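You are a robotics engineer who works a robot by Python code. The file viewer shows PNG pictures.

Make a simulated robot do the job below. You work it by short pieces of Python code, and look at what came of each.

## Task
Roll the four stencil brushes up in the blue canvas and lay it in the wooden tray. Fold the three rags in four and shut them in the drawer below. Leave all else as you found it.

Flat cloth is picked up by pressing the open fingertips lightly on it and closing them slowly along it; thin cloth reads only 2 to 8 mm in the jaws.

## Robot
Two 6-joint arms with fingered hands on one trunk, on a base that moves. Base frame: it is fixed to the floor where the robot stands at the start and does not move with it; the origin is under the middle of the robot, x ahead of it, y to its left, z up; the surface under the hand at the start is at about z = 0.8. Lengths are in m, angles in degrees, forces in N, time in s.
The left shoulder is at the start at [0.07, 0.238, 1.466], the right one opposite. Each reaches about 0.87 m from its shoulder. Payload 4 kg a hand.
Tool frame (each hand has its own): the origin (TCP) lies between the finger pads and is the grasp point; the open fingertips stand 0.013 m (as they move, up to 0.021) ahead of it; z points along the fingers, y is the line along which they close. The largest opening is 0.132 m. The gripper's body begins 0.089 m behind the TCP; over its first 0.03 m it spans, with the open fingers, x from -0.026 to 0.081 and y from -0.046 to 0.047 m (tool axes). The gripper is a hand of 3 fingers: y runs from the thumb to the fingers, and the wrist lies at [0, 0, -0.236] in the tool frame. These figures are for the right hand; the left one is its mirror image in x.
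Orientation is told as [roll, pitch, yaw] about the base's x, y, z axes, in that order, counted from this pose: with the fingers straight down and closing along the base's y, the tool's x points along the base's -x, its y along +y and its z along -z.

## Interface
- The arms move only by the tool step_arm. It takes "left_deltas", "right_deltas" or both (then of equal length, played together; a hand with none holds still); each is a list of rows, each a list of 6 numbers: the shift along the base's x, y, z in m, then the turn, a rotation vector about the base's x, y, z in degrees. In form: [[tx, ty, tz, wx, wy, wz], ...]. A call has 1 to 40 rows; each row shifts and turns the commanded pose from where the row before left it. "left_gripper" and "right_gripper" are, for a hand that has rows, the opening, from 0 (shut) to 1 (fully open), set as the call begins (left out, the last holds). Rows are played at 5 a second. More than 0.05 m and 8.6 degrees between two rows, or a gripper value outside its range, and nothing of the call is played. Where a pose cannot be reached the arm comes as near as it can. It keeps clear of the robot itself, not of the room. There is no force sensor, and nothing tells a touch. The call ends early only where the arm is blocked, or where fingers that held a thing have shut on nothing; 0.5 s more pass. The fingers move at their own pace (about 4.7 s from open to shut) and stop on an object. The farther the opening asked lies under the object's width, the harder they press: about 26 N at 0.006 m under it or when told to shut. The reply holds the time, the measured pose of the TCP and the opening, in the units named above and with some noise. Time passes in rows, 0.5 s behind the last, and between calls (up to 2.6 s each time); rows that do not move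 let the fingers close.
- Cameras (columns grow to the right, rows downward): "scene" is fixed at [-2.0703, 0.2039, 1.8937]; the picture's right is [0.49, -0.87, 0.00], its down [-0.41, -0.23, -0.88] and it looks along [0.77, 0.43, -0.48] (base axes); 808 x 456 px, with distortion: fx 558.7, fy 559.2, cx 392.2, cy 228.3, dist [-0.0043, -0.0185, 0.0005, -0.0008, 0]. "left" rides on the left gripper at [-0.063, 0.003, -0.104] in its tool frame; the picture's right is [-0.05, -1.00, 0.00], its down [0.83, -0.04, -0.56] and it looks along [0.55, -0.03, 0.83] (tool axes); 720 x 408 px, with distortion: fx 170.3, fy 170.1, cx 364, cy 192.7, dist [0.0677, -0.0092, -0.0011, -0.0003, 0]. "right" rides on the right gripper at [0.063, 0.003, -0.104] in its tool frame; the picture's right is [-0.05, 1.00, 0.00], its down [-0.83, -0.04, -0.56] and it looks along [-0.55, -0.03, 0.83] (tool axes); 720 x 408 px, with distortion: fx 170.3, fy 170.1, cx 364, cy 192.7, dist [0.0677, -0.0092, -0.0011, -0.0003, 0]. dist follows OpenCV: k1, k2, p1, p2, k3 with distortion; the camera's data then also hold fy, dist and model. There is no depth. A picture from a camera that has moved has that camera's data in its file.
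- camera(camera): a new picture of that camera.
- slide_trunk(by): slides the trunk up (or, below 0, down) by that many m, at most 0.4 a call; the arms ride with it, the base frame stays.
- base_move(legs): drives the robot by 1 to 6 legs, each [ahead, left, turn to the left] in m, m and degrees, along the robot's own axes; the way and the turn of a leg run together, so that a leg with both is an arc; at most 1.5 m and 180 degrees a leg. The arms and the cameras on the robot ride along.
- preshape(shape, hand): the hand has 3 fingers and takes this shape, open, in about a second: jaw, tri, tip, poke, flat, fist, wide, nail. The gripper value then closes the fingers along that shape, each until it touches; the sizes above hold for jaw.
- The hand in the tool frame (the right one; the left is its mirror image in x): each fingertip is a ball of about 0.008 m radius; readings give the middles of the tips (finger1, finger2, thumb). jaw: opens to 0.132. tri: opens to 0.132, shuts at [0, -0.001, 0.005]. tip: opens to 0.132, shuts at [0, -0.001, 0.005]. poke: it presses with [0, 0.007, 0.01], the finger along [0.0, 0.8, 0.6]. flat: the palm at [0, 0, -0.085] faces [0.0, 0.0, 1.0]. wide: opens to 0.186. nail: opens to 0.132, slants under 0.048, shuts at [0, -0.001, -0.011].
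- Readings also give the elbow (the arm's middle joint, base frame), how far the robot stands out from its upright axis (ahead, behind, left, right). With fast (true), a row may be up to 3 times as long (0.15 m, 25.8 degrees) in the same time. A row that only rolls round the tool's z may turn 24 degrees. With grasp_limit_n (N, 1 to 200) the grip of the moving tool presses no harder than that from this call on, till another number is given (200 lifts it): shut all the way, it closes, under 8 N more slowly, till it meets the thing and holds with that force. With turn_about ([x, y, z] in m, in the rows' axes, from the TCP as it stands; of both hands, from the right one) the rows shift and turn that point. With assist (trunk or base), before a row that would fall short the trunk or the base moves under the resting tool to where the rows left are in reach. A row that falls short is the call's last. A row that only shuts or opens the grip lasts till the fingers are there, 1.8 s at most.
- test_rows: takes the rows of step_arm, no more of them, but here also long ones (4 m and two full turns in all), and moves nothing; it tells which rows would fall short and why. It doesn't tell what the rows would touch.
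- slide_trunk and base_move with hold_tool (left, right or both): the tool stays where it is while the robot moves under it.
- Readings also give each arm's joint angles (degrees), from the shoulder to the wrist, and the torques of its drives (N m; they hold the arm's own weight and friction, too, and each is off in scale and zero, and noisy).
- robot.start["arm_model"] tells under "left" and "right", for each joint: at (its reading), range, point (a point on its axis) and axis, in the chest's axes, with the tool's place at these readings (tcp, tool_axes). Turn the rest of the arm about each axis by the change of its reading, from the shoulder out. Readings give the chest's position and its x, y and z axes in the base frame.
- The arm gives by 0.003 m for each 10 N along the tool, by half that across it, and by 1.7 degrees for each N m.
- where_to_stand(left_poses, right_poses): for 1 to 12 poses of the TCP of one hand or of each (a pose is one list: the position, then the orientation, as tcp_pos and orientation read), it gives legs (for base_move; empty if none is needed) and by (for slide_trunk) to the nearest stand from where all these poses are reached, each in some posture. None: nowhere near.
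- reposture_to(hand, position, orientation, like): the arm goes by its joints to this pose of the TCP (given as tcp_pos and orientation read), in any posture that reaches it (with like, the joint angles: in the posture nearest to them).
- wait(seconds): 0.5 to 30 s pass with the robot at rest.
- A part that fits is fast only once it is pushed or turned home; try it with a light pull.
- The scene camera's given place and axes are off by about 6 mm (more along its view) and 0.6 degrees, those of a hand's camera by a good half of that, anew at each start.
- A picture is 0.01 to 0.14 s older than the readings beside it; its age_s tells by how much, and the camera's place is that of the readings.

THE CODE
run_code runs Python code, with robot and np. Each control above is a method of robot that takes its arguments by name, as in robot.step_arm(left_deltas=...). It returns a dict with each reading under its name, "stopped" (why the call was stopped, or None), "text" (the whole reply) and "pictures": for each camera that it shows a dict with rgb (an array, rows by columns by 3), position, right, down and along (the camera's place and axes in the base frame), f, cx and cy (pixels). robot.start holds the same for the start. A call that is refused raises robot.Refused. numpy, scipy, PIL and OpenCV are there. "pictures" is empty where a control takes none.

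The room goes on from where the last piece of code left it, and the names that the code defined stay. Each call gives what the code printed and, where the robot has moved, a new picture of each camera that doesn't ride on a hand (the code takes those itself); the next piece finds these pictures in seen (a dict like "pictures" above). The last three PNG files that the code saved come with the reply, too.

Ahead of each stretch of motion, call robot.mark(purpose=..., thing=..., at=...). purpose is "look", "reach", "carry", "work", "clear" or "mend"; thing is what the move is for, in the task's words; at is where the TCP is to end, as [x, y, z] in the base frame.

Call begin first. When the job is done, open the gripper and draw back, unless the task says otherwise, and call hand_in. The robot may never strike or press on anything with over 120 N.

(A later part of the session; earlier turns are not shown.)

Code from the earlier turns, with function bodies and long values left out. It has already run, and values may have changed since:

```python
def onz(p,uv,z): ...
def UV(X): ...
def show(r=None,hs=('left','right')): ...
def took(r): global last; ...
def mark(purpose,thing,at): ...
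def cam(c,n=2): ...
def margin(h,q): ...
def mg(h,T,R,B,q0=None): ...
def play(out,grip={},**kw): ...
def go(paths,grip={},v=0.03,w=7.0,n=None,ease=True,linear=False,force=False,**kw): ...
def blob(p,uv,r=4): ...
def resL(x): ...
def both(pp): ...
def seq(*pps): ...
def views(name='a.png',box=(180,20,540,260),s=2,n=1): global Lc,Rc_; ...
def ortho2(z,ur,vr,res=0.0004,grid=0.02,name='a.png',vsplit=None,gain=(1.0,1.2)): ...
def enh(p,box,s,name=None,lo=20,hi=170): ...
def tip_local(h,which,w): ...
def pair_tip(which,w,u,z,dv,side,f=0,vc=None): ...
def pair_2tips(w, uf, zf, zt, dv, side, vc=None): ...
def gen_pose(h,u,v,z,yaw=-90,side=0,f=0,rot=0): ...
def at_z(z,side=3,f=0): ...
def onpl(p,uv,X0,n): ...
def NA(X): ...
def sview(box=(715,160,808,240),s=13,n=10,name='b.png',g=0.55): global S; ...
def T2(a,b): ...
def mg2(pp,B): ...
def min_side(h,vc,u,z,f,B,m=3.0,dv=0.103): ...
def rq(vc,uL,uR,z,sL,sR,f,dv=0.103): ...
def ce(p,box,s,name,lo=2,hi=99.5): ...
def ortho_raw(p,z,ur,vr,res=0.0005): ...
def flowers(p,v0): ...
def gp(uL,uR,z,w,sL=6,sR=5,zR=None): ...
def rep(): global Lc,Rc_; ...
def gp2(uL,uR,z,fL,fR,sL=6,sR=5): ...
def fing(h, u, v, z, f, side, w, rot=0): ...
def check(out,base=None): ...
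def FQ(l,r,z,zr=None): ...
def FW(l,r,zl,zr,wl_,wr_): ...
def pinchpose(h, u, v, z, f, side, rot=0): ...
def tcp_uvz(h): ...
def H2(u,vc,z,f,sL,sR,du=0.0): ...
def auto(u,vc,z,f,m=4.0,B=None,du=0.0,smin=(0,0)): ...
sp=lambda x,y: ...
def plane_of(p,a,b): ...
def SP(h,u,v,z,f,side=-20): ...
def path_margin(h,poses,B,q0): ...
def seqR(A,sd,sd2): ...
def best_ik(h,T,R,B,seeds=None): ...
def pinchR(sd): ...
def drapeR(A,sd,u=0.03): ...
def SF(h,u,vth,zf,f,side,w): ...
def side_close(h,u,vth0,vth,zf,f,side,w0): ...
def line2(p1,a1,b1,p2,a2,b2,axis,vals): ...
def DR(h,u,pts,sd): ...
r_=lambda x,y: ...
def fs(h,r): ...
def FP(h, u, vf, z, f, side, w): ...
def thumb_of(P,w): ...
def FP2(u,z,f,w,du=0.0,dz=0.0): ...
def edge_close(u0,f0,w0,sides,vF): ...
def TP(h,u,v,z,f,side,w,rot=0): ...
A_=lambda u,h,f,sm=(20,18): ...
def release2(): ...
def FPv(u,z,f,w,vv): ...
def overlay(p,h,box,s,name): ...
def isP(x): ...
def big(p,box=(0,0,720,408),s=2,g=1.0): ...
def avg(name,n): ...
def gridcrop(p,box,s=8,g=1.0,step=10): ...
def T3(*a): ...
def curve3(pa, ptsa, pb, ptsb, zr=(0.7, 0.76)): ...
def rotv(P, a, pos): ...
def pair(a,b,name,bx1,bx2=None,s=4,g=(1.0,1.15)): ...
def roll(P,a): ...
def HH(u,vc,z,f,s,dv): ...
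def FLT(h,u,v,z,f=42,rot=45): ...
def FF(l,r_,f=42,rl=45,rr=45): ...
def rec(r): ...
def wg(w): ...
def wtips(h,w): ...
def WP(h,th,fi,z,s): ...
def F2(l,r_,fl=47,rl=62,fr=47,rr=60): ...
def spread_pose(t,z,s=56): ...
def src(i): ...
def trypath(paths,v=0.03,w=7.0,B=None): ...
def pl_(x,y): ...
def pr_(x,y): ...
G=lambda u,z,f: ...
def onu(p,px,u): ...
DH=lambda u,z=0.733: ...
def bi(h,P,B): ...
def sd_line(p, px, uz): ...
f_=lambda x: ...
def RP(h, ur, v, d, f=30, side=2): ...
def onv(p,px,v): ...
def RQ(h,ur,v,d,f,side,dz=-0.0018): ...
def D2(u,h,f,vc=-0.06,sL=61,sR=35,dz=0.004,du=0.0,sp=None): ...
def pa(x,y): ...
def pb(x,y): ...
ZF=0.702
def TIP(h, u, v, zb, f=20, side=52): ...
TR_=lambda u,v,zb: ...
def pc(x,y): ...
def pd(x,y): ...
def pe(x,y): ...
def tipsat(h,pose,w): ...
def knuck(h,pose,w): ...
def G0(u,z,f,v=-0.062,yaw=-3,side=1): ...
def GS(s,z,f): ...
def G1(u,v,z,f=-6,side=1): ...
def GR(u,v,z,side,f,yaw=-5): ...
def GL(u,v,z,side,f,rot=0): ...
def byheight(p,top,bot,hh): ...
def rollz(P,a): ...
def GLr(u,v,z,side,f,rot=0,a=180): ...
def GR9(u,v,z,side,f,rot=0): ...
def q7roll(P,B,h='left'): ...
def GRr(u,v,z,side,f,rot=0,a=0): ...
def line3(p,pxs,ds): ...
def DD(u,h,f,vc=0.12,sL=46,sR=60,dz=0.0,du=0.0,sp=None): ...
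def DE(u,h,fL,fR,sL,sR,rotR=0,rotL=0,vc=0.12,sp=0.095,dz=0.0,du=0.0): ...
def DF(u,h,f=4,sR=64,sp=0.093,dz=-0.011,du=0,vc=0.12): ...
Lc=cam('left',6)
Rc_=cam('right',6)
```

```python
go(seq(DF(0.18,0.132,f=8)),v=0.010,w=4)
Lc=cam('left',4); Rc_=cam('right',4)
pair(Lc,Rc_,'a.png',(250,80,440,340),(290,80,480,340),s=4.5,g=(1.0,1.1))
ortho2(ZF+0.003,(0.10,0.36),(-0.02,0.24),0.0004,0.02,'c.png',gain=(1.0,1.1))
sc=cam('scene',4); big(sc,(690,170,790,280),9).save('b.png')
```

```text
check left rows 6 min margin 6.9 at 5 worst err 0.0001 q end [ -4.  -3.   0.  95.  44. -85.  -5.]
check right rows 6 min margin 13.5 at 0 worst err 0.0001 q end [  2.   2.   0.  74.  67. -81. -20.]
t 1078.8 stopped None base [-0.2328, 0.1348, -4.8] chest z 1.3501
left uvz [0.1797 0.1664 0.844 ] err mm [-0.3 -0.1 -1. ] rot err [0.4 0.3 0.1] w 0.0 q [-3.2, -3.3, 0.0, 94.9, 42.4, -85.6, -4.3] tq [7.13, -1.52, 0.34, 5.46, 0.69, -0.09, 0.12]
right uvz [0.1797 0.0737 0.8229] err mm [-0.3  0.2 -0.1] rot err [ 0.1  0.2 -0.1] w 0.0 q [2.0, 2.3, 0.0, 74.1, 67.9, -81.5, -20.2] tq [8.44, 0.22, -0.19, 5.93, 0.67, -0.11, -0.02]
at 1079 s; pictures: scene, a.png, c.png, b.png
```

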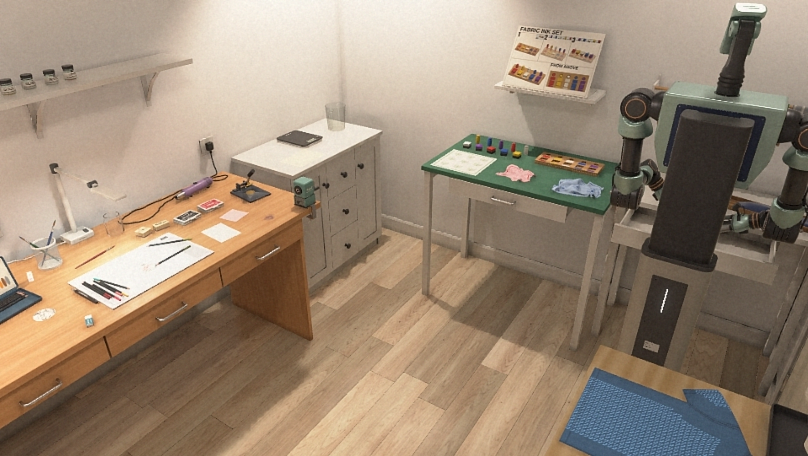

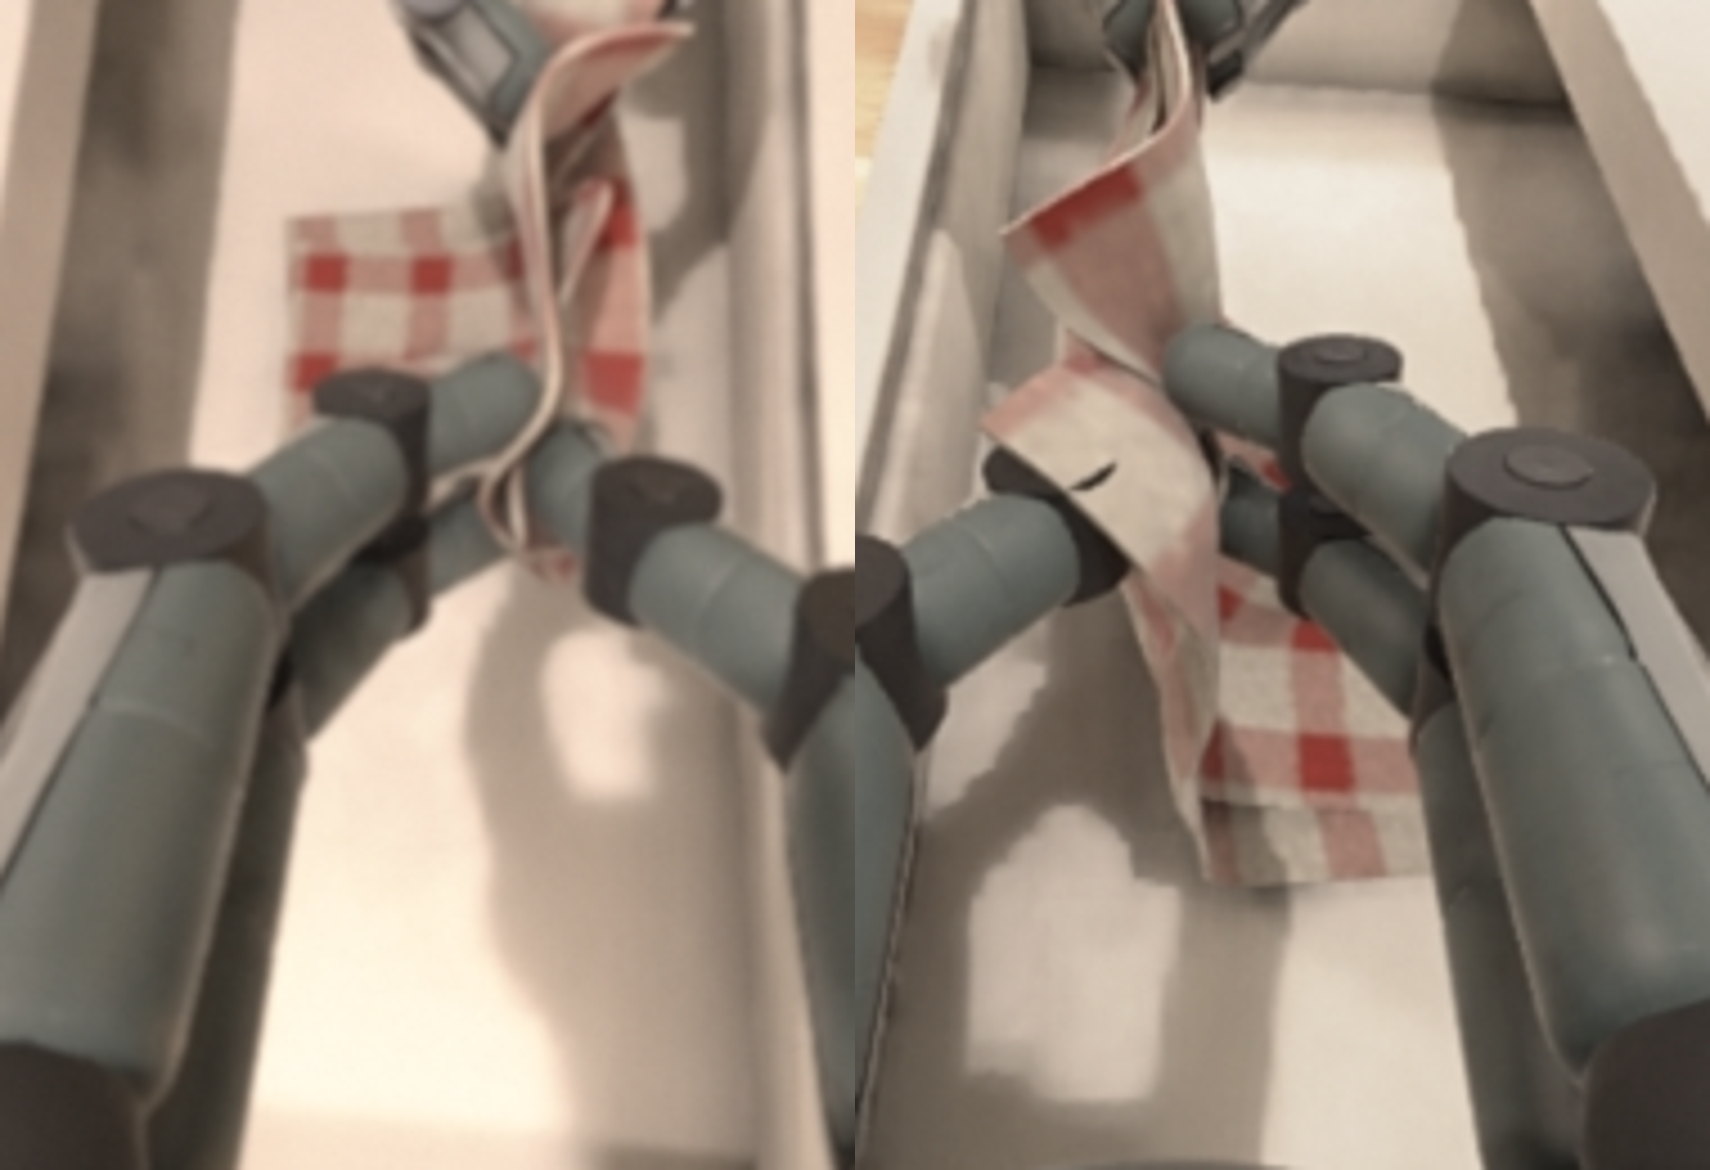

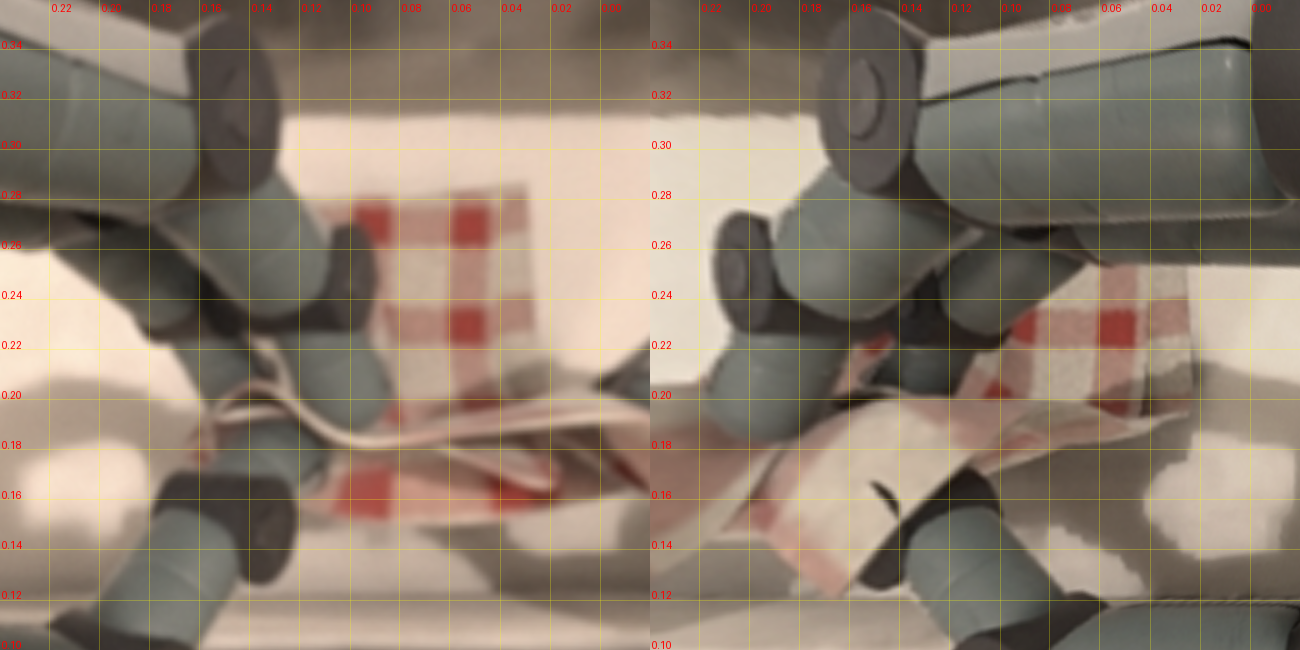

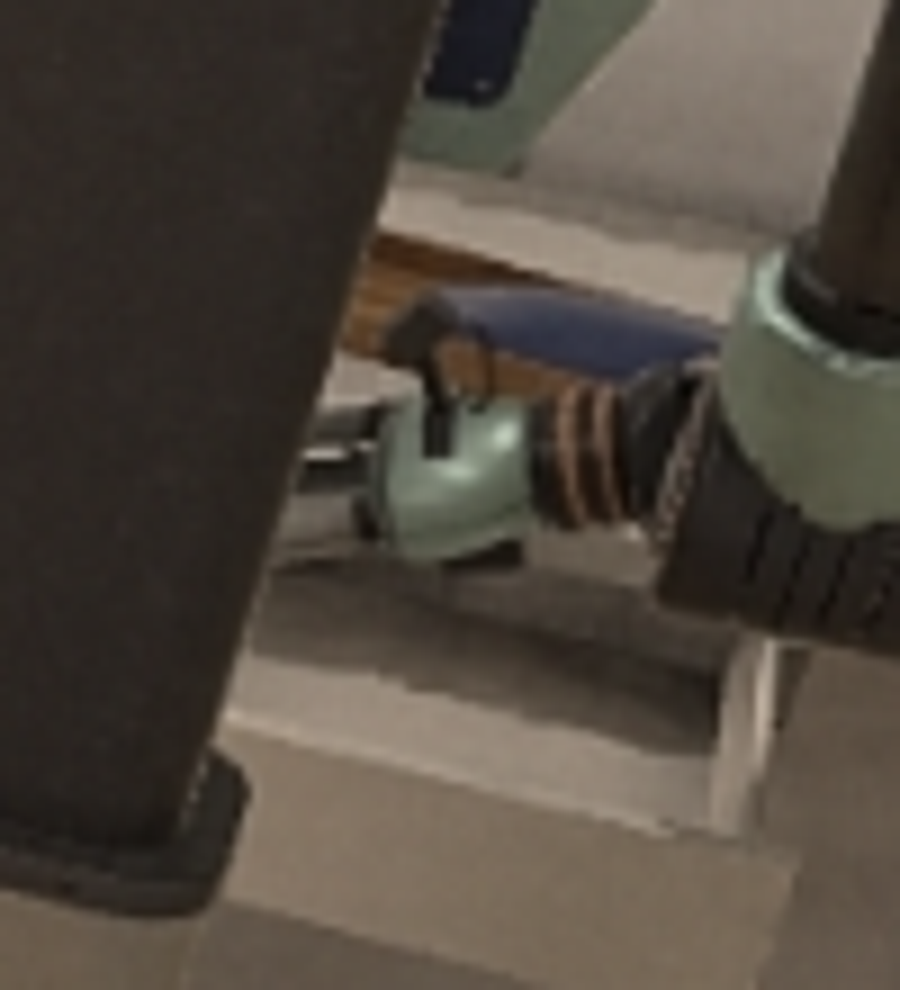

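```python
go(seq(DF(0.158,0.116,f=6,sR=62),DF(0.149,0.101,f=4,sR=60),DF(0.176,0.081,f=3,sR=58),DF(0.205,0.059,f=3,sR=57,dz=-0.008)),v=0.009,w=4)
Lc=cam('left',4); Rc_=cam('right',4)
pair(Lc,Rc_,'a.png',(270,80,460,340),(270,80,460,340),s=4.5,g=(1.0,1.1))
ortho2(ZF+0.005,(0.10,0.36),(-0.02,0.24),0.0004,0.02,'c.png',gain=(1.0,1.1))
```

```text
check left rows 15 min margin 6.9 at 2 worst err 0.0001 q end [  6.  -2.   0.  70.  46. -78. -11.]
check right rows 15 min margin 11.7 at 14 worst err 0.0001 q end [ 13.   0.   0.  52.  60. -75. -25.]
t 1082.1 stopped None base [-0.2328, 0.1348, -4.8] chest z 1.3501
left uvz [0.2047 0.1667 0.7679] err mm [-0.3  0.2 -1.1] rot err [ 0.2 -0.1  0.2] w 0.0 q [6.6, -2.3, 0.0, 70.1, 44.8, -77.7, -11.1] tq [8.54, -0.4, 0.34, 5.43, 0.62, -0.12, 0.14]
right uvz [0.2051 0.0739 0.7528] err mm [ 0.1  0.4 -0.2] rot err [ 0.2  0.1 -0.3] w 0.0 q [12.7, 0.4, 0.0, 51.9, 60.8, -75.3, -24.6] tq [9.99, -0.36, -0.19, 5.89, 0.59, -0.25, 0.03]
at 1082 s; pictures: scene, a.png, c.png
```

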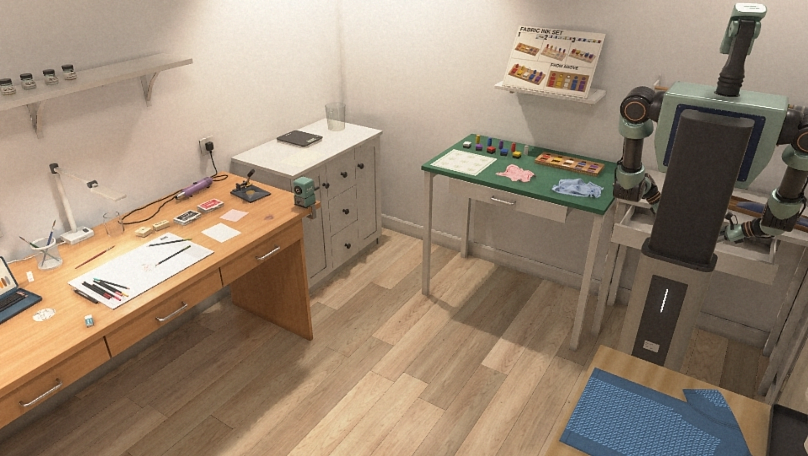

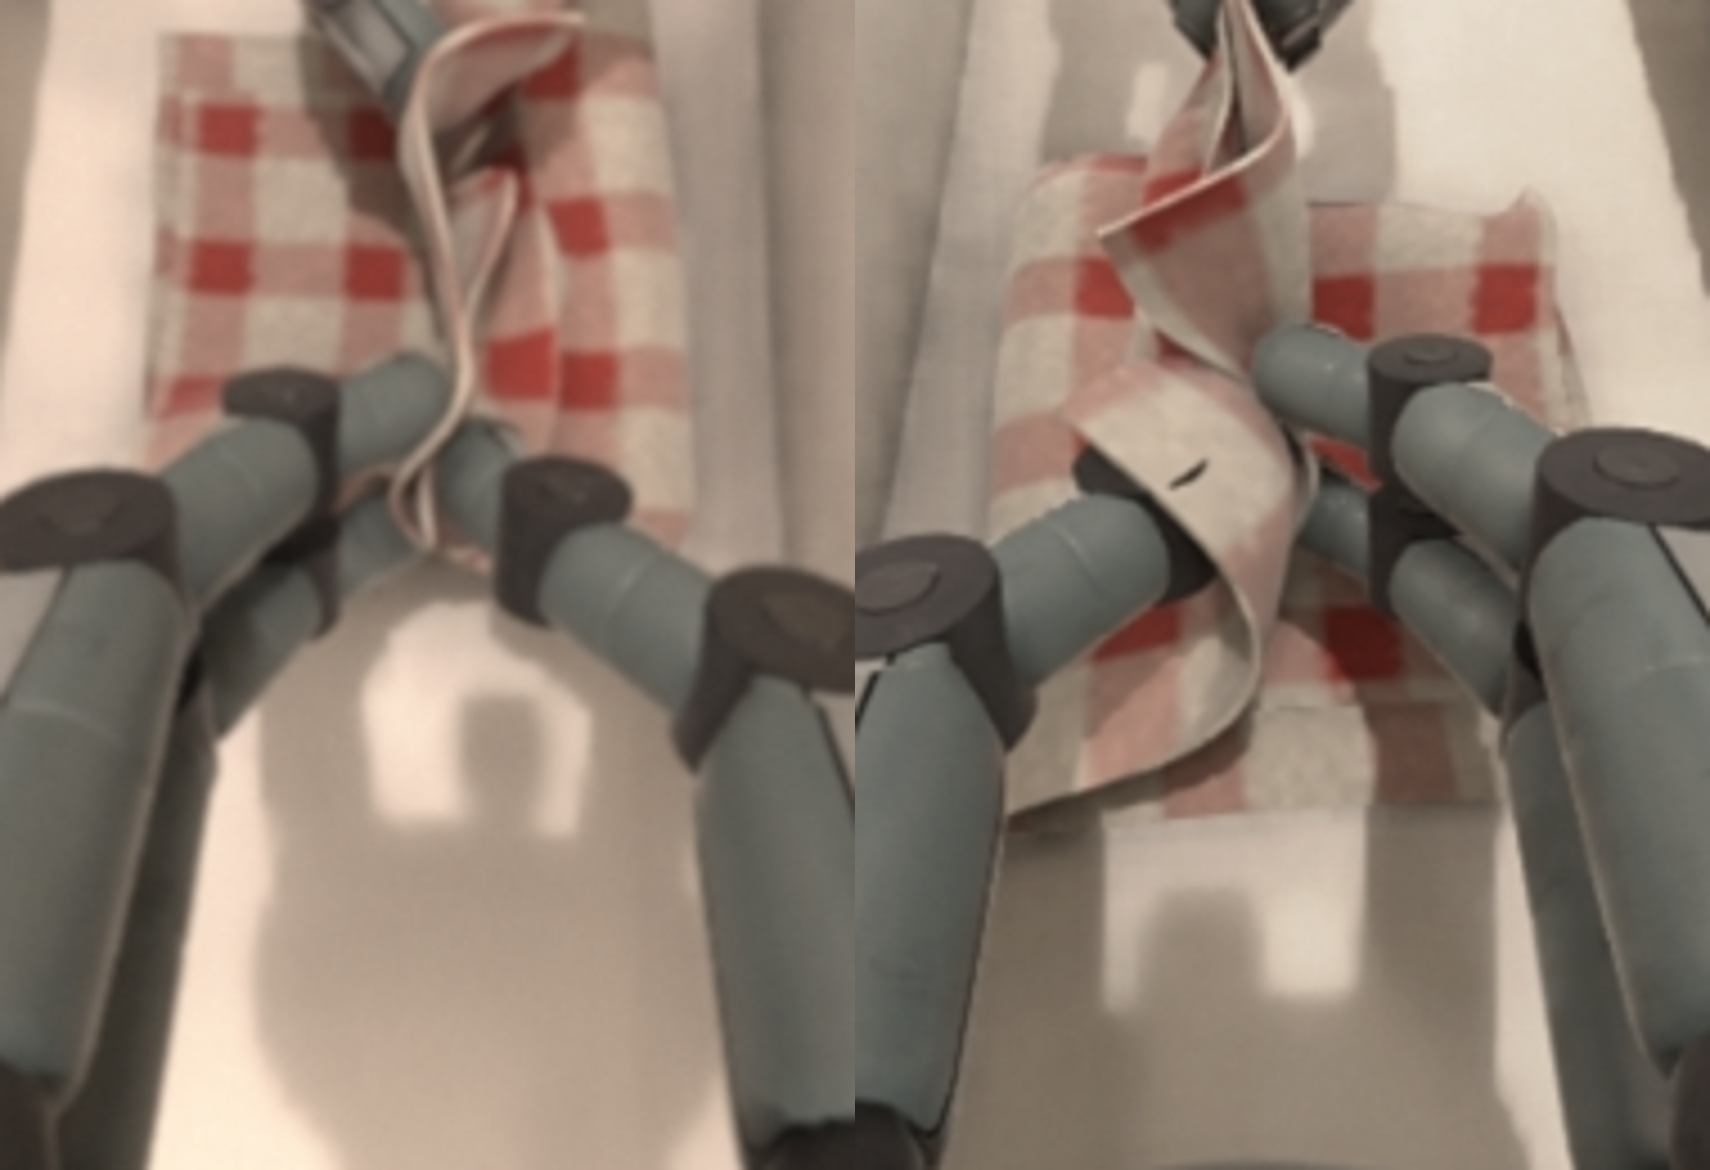

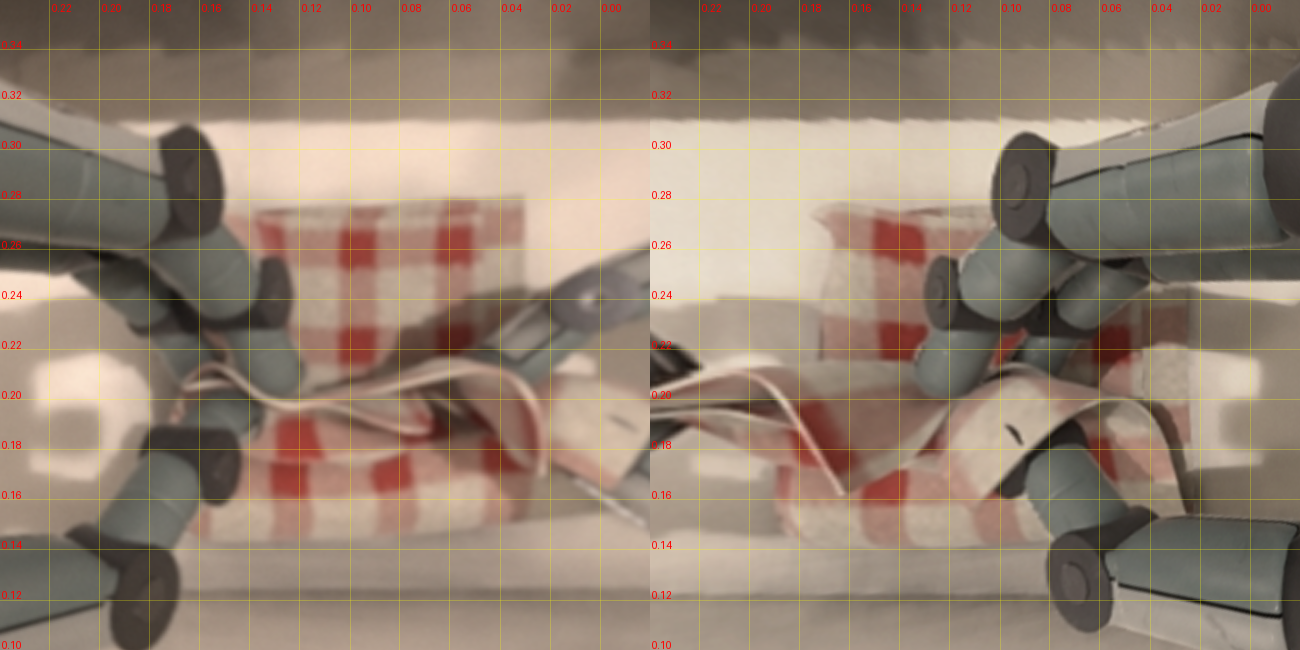

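```python
def DG(uL,hL,uR,hR,a,f=4,sL=46,sR=56,vL=0.1665,vR=0.0735):
    return {'left':rollz(GL(uL,vL,ZF+hL,sL,f),-a),'right':rollz(GR9(uR,vR,ZF+hR,sR,f),a)}
go(seq(DG(0.228,0.050,0.224,0.040,17,vL=0.165,vR=0.072),DG(0.244,0.037,0.236,0.032,34,f=6,vL=0.163,vR=0.069)),v=0.008,w=4)
Lc=cam('left',4); Rc_=cam('right',4)
pair(Lc,Rc_,'a.png',(250,60,480,330),(250,60,480,330),s=3.8,g=(1.0,1.1))
ortho2(ZF+0.005,(0.10,0.36),(-0.02,0.24),0.0004,0.02,'c.png',gain=(1.0,1.1))
```

```text
check left rows 10 min margin 7.7 at 9 worst err 0.0001 q end [ 16.  -2.   0.  52.  48. -69.  14.]
check right rows 10 min margin 11.6 at 4 worst err 0.0001 q end [ 22.   0.   0.  34.  63. -70.  -1.]
t 1084.6 stopped None base [-0.2328, 0.1348, -4.8] chest z 1.3501
left uvz [0.2434 0.1631 0.738 ] err mm [-0.6  0.1 -1. ] rot err [-0.   0.4 -0.4] w 0.0 q [16.4, -2.2, 0.0, 50.9, 47.6, -69.6, 13.7] tq [10.35, -1.2, 0.35, 5.0, 0.57, -0.25, 0.11]
right uvz [0.2358 0.0692 0.7335] err mm [-0.2  0.2 -0.5] rot err [ 0.   0.1 -0.1] w 0.0 q [22.2, 0.5, 0.0, 34.4, 62.7, -69.8, -0.5] tq [12.01, 0.47, -0.2, 5.05, 0.68, -0.47, 0.0]
at 1085 s; pictures: scene, a.png, c.png
```

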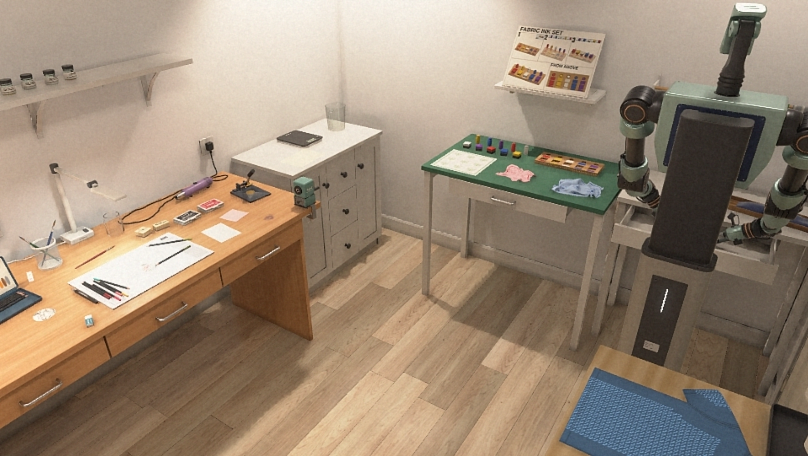

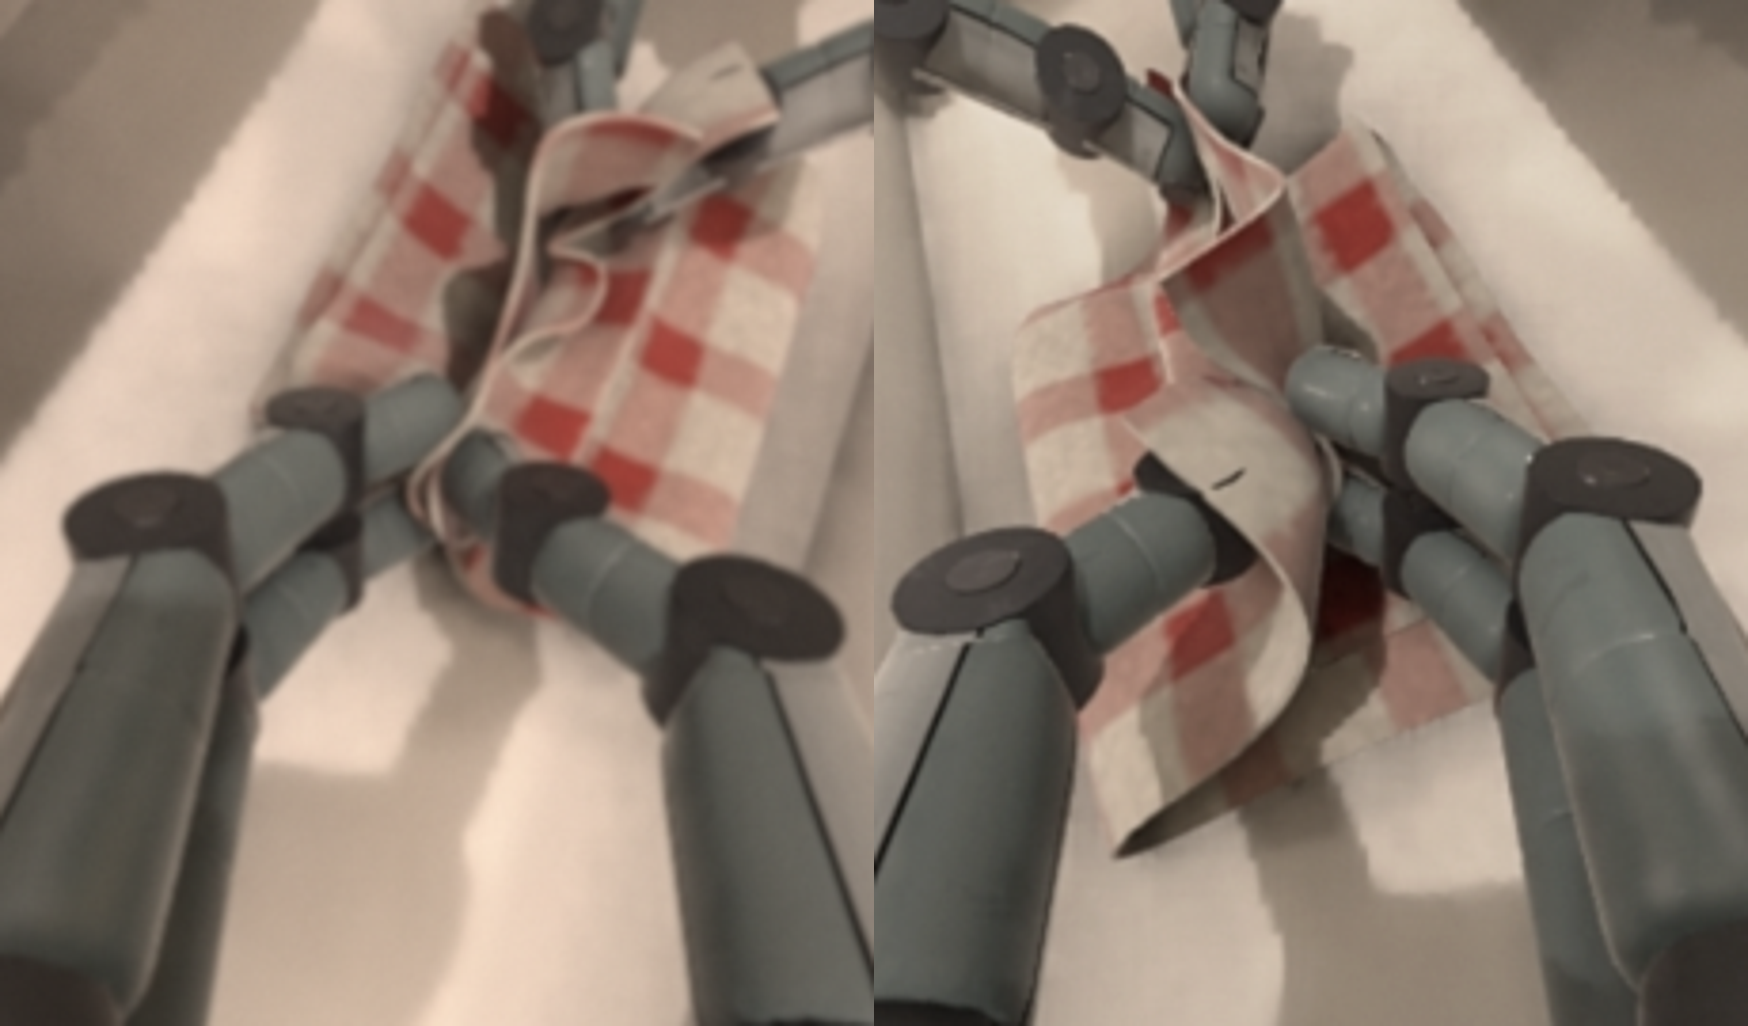

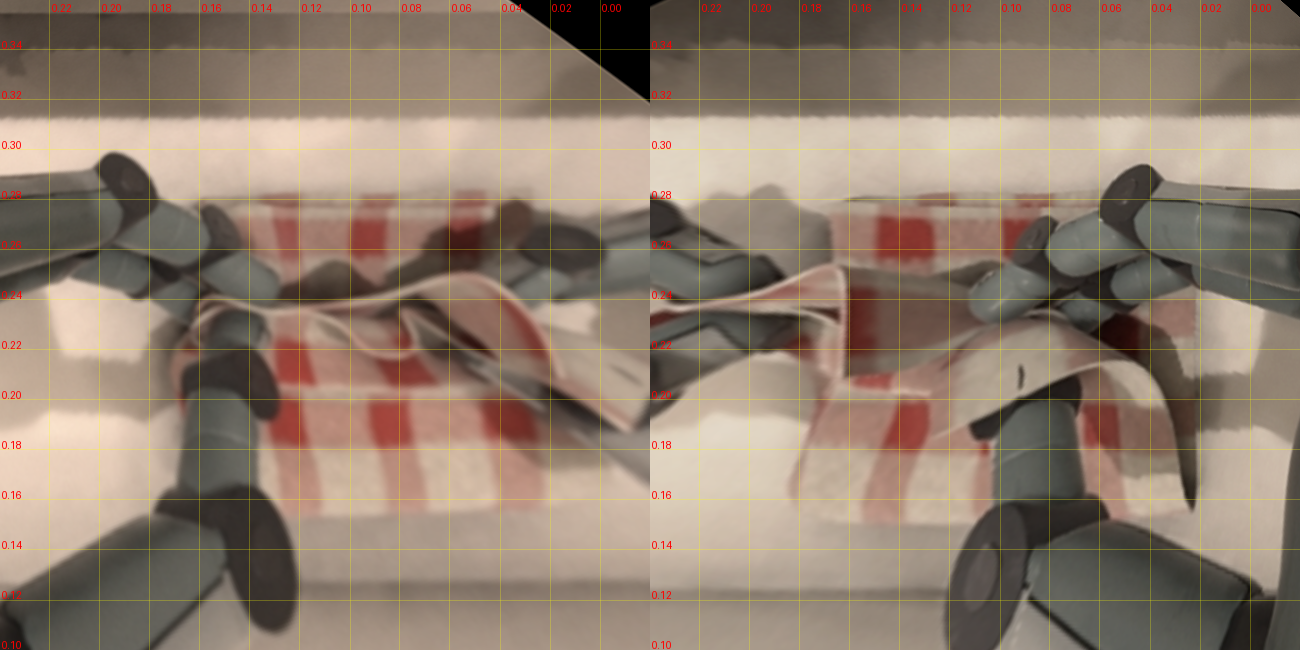

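```python
mark('clear','red rag',GR9(0.245,-0.005,0.80,56,6)[0])
pp=DG(0.245,0.039,0.238,0.036,34,f=6,vL=0.163,vR=0.069)
r=play({h:[pp[h]] for h in pp},{'left':0.018,'right':0.018}); show(r)
go(seq(DG(0.251,0.052,0.247,0.046,32,f=6,vL=0.178,vR=0.050),DG(0.254,0.075,0.254,0.064,24,f=6,vL=0.198,vR=0.025),DG(0.24,0.115,0.24,0.105,8,f=8,vL=0.215,vR=0.0)),v=0.009,w=4)
Lc=cam('left',4); Rc_=cam('right',4)
pair(Lc,Rc_,'a.png',(250,40,480,280),(250,40,480,280),s=3.8,g=(1.0,1.1))
ortho2(ZF+0.007,(0.10,0.36),(-0.02,0.24),0.0004,0.02,'c.png',gain=(1.0,1.1))
```

```text
t 1085.8 stopped None base [-0.2328, 0.1348, -4.8] chest z 1.3501
left uvz [0.244  0.1631 0.7398] err mm [-1.   0.1 -1.2] rot err [ 0.   0.3 -0.4] w 0.0109 q [16.4, -2.2, 0.0, 51.4, 47.4, -69.9, 14.1] tq [10.49, -1.15, 0.37, 4.87, 0.7, -0.17, 0.08]
right uvz [0.2375 0.0692 0.7375] err mm [-0.5  0.2 -0.5] rot err [ 0.   0.1 -0.1] w 0.0101 q [21.8, 0.5, 0.0, 35.9, 62.3, -70.4, 0.5] tq [11.94, 0.44, -0.19, 5.17, 0.71, -0.37, -0.04]
check left rows 14 min margin 7.8 at 0 worst err 0.0001 q end [  8.   5.   0.  76.  51. -81.  -2.]
check right rows 14 min margin 12.9 at 0 worst err 0.0001 q end [ 13.   8.   0.  62.  66. -81. -14.]
t 1089.3 stopped None base [-0.2328, 0.1348, -4.8] chest z 1.3501
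left uvz [0.2394 0.2157 0.8158] err mm [-0.6  0.7 -1.2] rot err [ 0.1  0.2 -0.2] w 0.0165 q [8.4, 4.3, 0.0, 76.3, 50.9, -81.4, -2.1] tq [9.78, 1.51, 0.34, 5.69, 0.73, -0.08, 0.13]
right uvz [ 0.2398 -0.0003  0.8068] err mm [-0.2 -0.3 -0.2] rot err [-0.1  0.4 -0.1] w 0.0202 q [12.8, 8.7, 0.0, 62.2, 66.0, -81.3, -13.2] tq [10.32, 2.7, -0.2, 6.34, 0.8, -0.23, 0.05]
at 1089 s; pictures: scene, a.png, c.png
```

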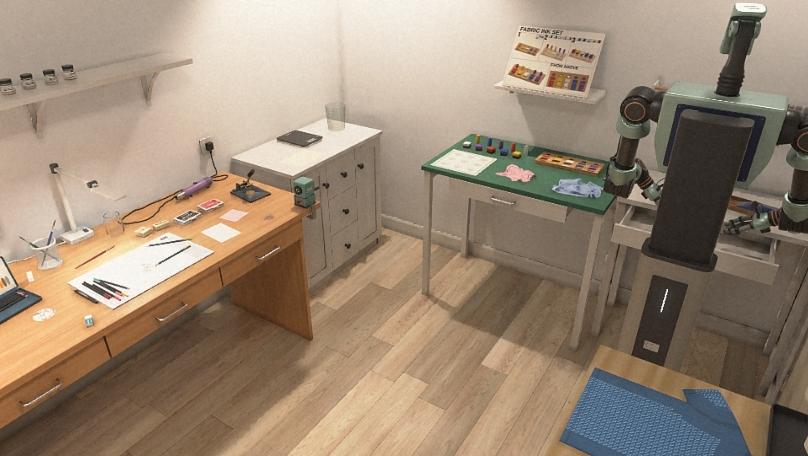

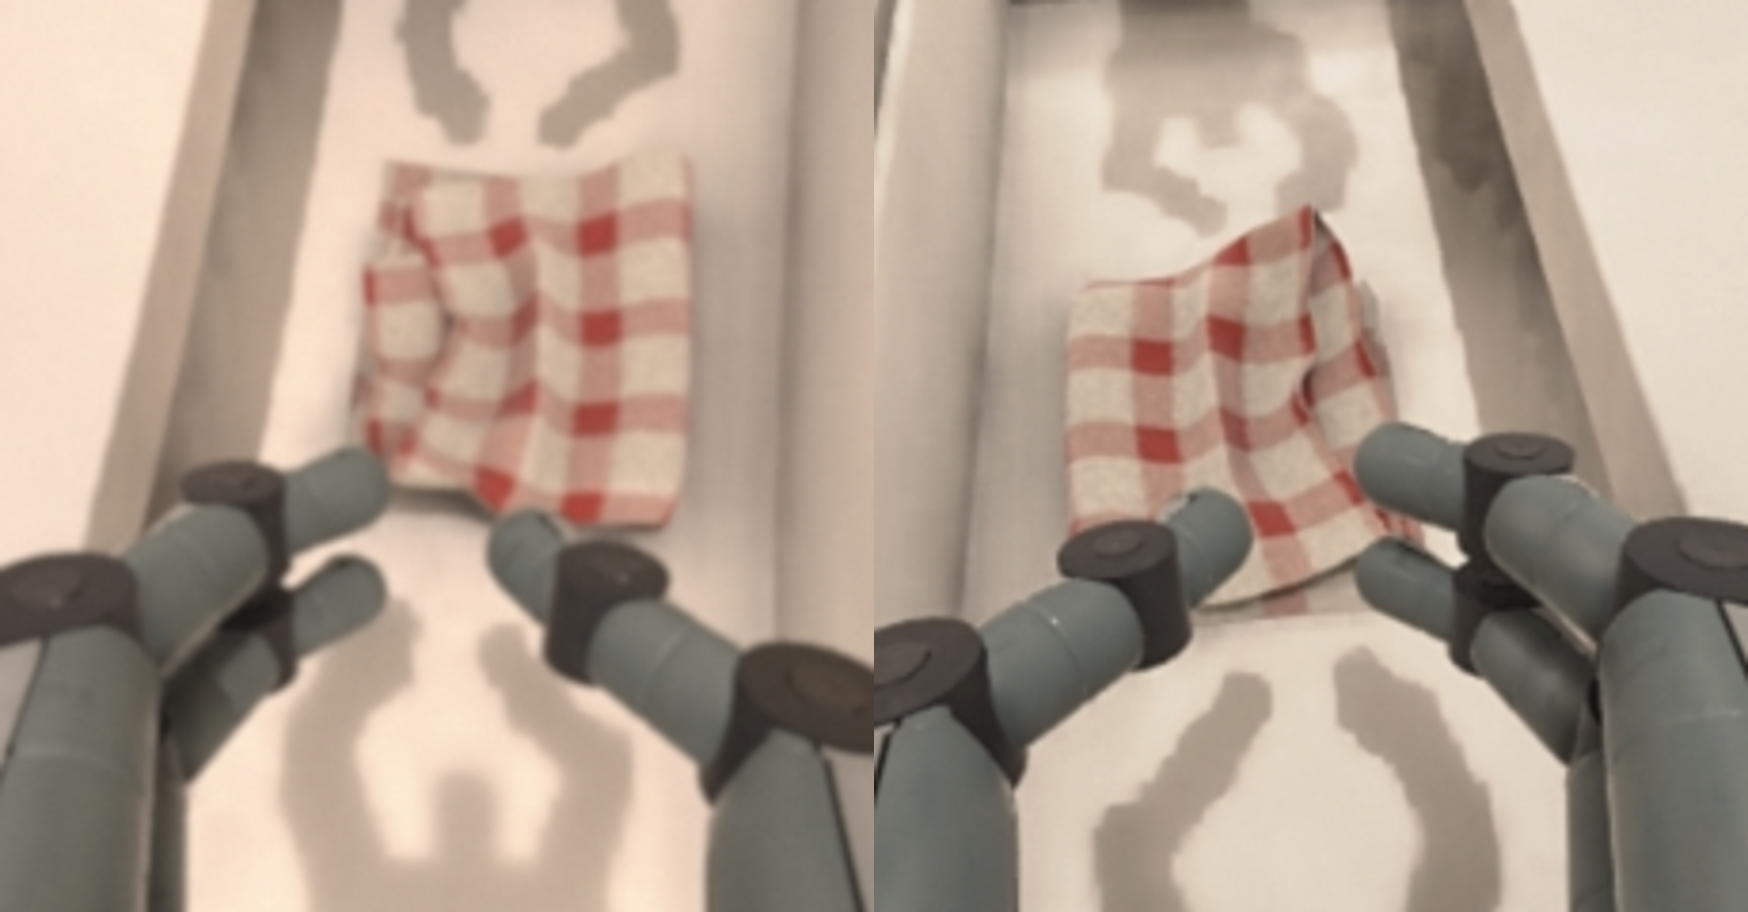

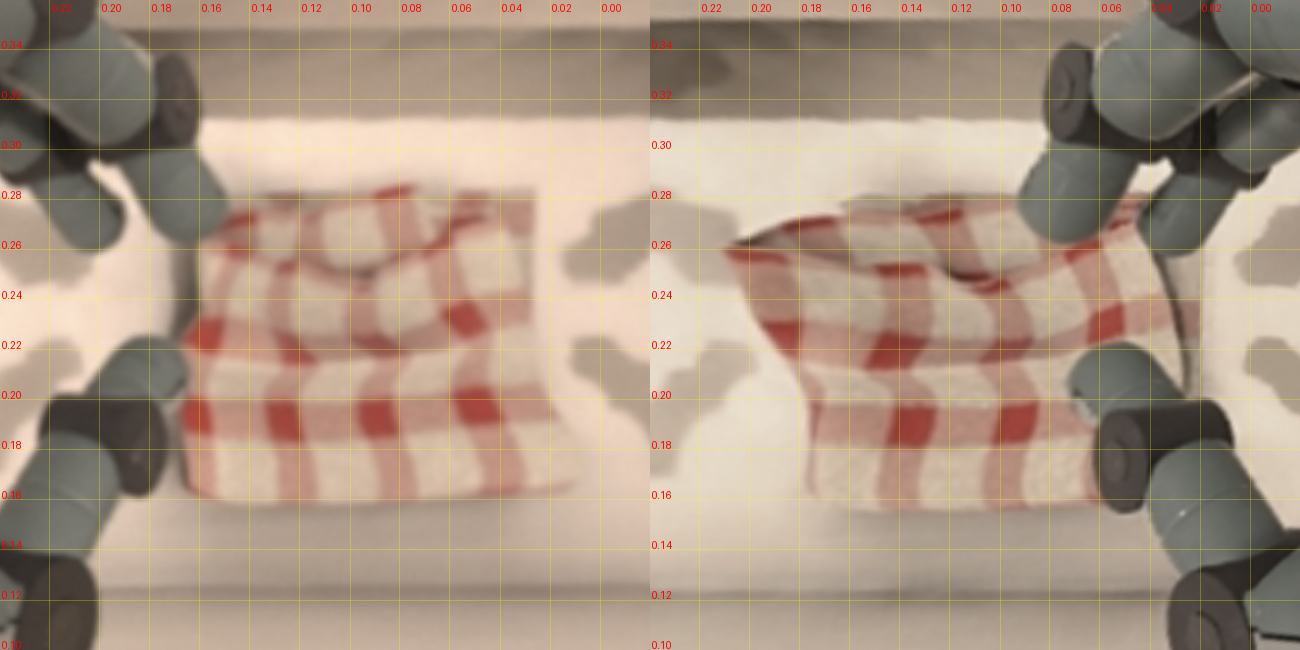

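```python
Lc=cam('left',6); Rc_=cam('right',6)
gridcrop(Lc,(335,70,440,190),9,1.0,10).save('a.png'); gridcrop(Rc_,(295,85,405,210),9,1.1,10).save('b.png')
```

```text
at 1089 s; pictures: a.png, b.png
```

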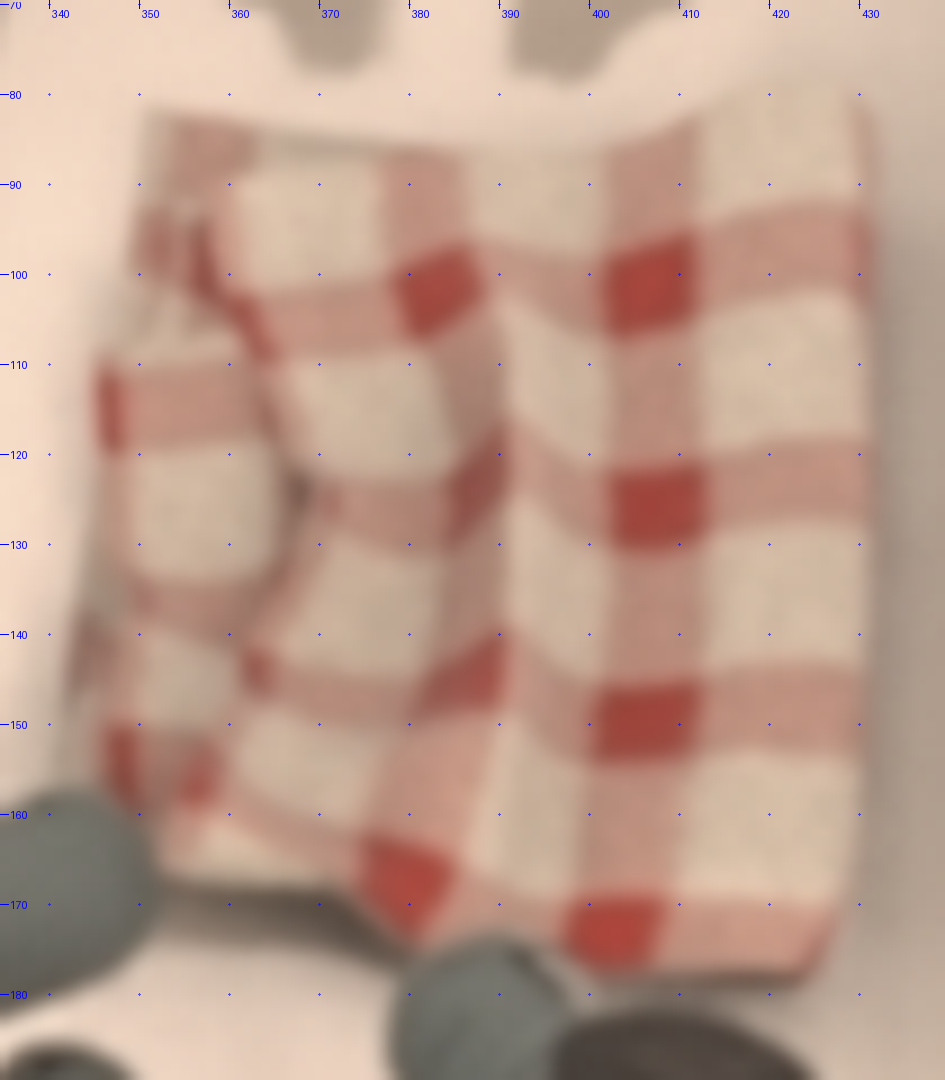

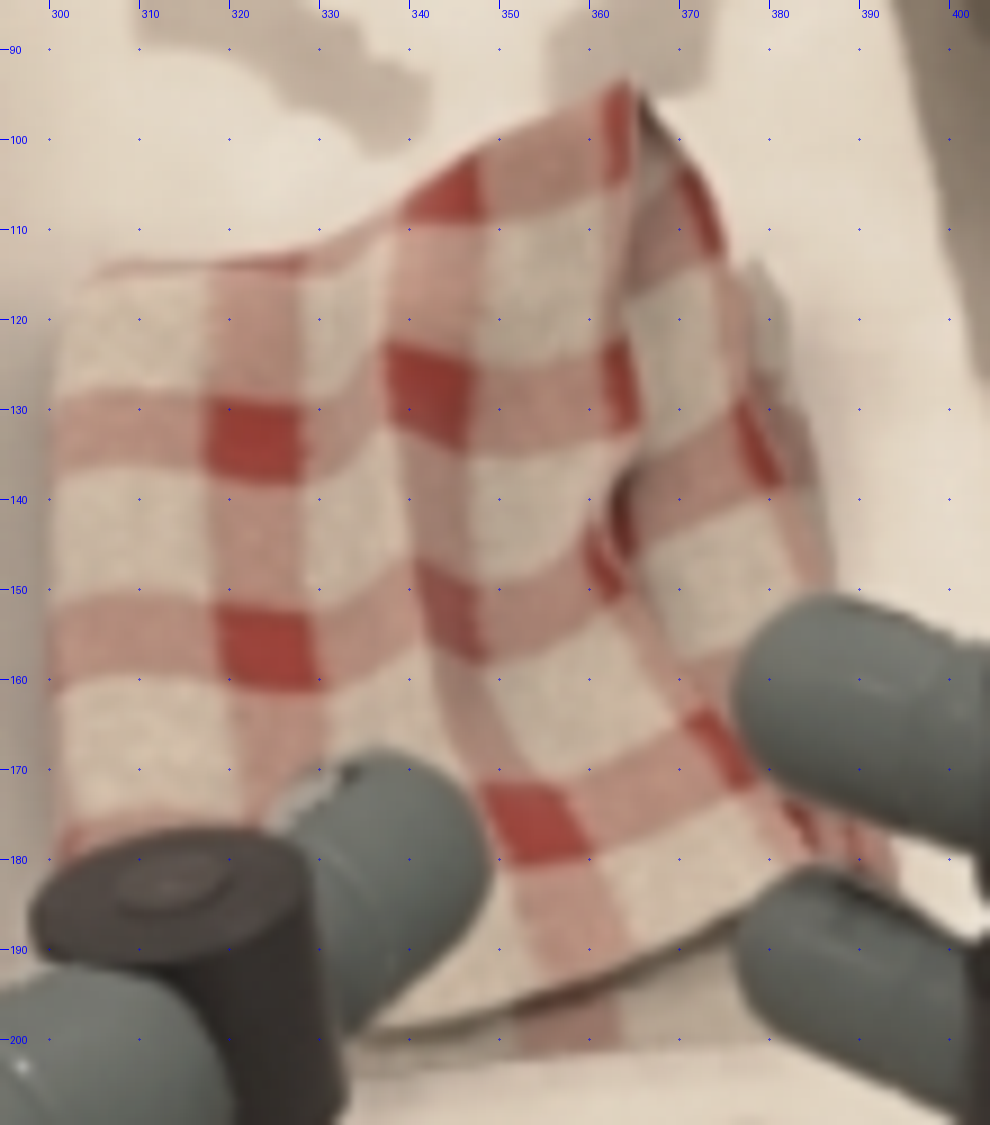

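```python
for nm,a,b in [('r flat 1',(405.5,150),(323,133.5)),('r flat 2',(407,126),(324,156.5)),('wave crease',(380,167),(344,106)),('wave 1',(386,145),(342,128)),('wave 2',(387,123),(344.5,153)),('wave 3',(383,102),(354,176)),('edge 1',(363,144),(363.5,127)),('edge 2',(370,126),(362,147)),('edge 3',(362,106),(374,168)),('edge crease',(357,156),(363,100)),('inner 1',(347.5,154),(372,108)),('inner2',(350,136),(378.5,133))]:
    print(nm,T3((Lc,a),(Rc_,b)))
```

```text
r flat 1 (array([0.1924, 0.1299, 0.7149]), [[0.9, -0.0], [0.9, 0.0]])
r flat 2 (array([0.1927, 0.0915, 0.7124]), [[1.1, -0.1], [1.1, 0.0]])
wave crease (array([0.2263, 0.1644, 0.7284]), [[-0.0, -0.0], [-0.0, 0.0]])
wave 1 (array([0.2209, 0.1299, 0.7222]), [[0.4, 0.0], [0.4, -0.0]])
wave 2 (array([0.2219, 0.0922, 0.715 ]), [[1.0, 0.0], [1.0, -0.1]])
wave 3 (array([0.2315, 0.0564, 0.7113]), [[0.7, 0.0], [0.7, -0.1]])
edge 1 (array([0.252 , 0.1308, 0.7192]), [[0.4, 0.1], [0.3, -0.1]])
edge 2 (array([0.2463, 0.0996, 0.7146]), [[0.2, 0.0], [0.2, -0.0]])
edge 3 (array([0.2608, 0.0662, 0.7103]), [[1.2, 0.2], [1.3, -0.2]])
edge crease (array([0.2552, 0.1586, 0.7399]), [[0.7, 0.1], [0.6, -0.1]])
inner 1 (array([0.2679, 0.1532, 0.7303]), [[1.1, 0.2], [1.0, -0.2]])
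inner2 (array([0.2722, 0.1197, 0.7163]), [[0.0, 0.0], [0.0, -0.0]])
at 1089 s; pictures: none, as the robot has not moved
```

```python
pth=[TIP('left',0.205,0.168,0.755,12,44),TIP('left',0.205,0.158,0.722,12,44),TIP('left',0.222,0.158,0.7125,12,44),TIP('left',0.258,0.158,0.7115,14,44),TIP('left',0.258,0.166,0.74,14,44),TIP('left',0.235,0.20,0.80,12,46)]
mark('work','red rag',pth[3][0])
go({'left':pth},{'left':0.0},v=0.012,w=4)
Lc=cam('left',4); Rc_=cam('right',4)
pair(Lc,Rc_,'a.png',(270,50,470,240),(270,50,470,240),s=4.4,g=(1.0,1.1))
ortho2(ZF+0.010,(0.10,0.36),(-0.02,0.24),0.0004,0.02,'c.png',gain=(1.0,1.1))
```

```text
check left rows 25 min margin 5.2 at 9 worst err 0.0001 q end [  4.   2.   0.  82.  49. -79. -12.]
t 1094.7 stopped None base [-0.2328, 0.1348, -4.8] chest z 1.3501
left uvz [0.2276 0.1961 0.8183] err mm [-0.9  0.9 -0.7] rot err [ 0.2 -0.1  0. ] w 0.0 q [3.9, 1.7, 0.0, 82.0, 48.7, -78.7, -11.8] tq [8.16, 0.61, 0.3, 5.49, 0.75, -0.05, 0.1]
at 1095 s; pictures: scene, a.png, c.png
```

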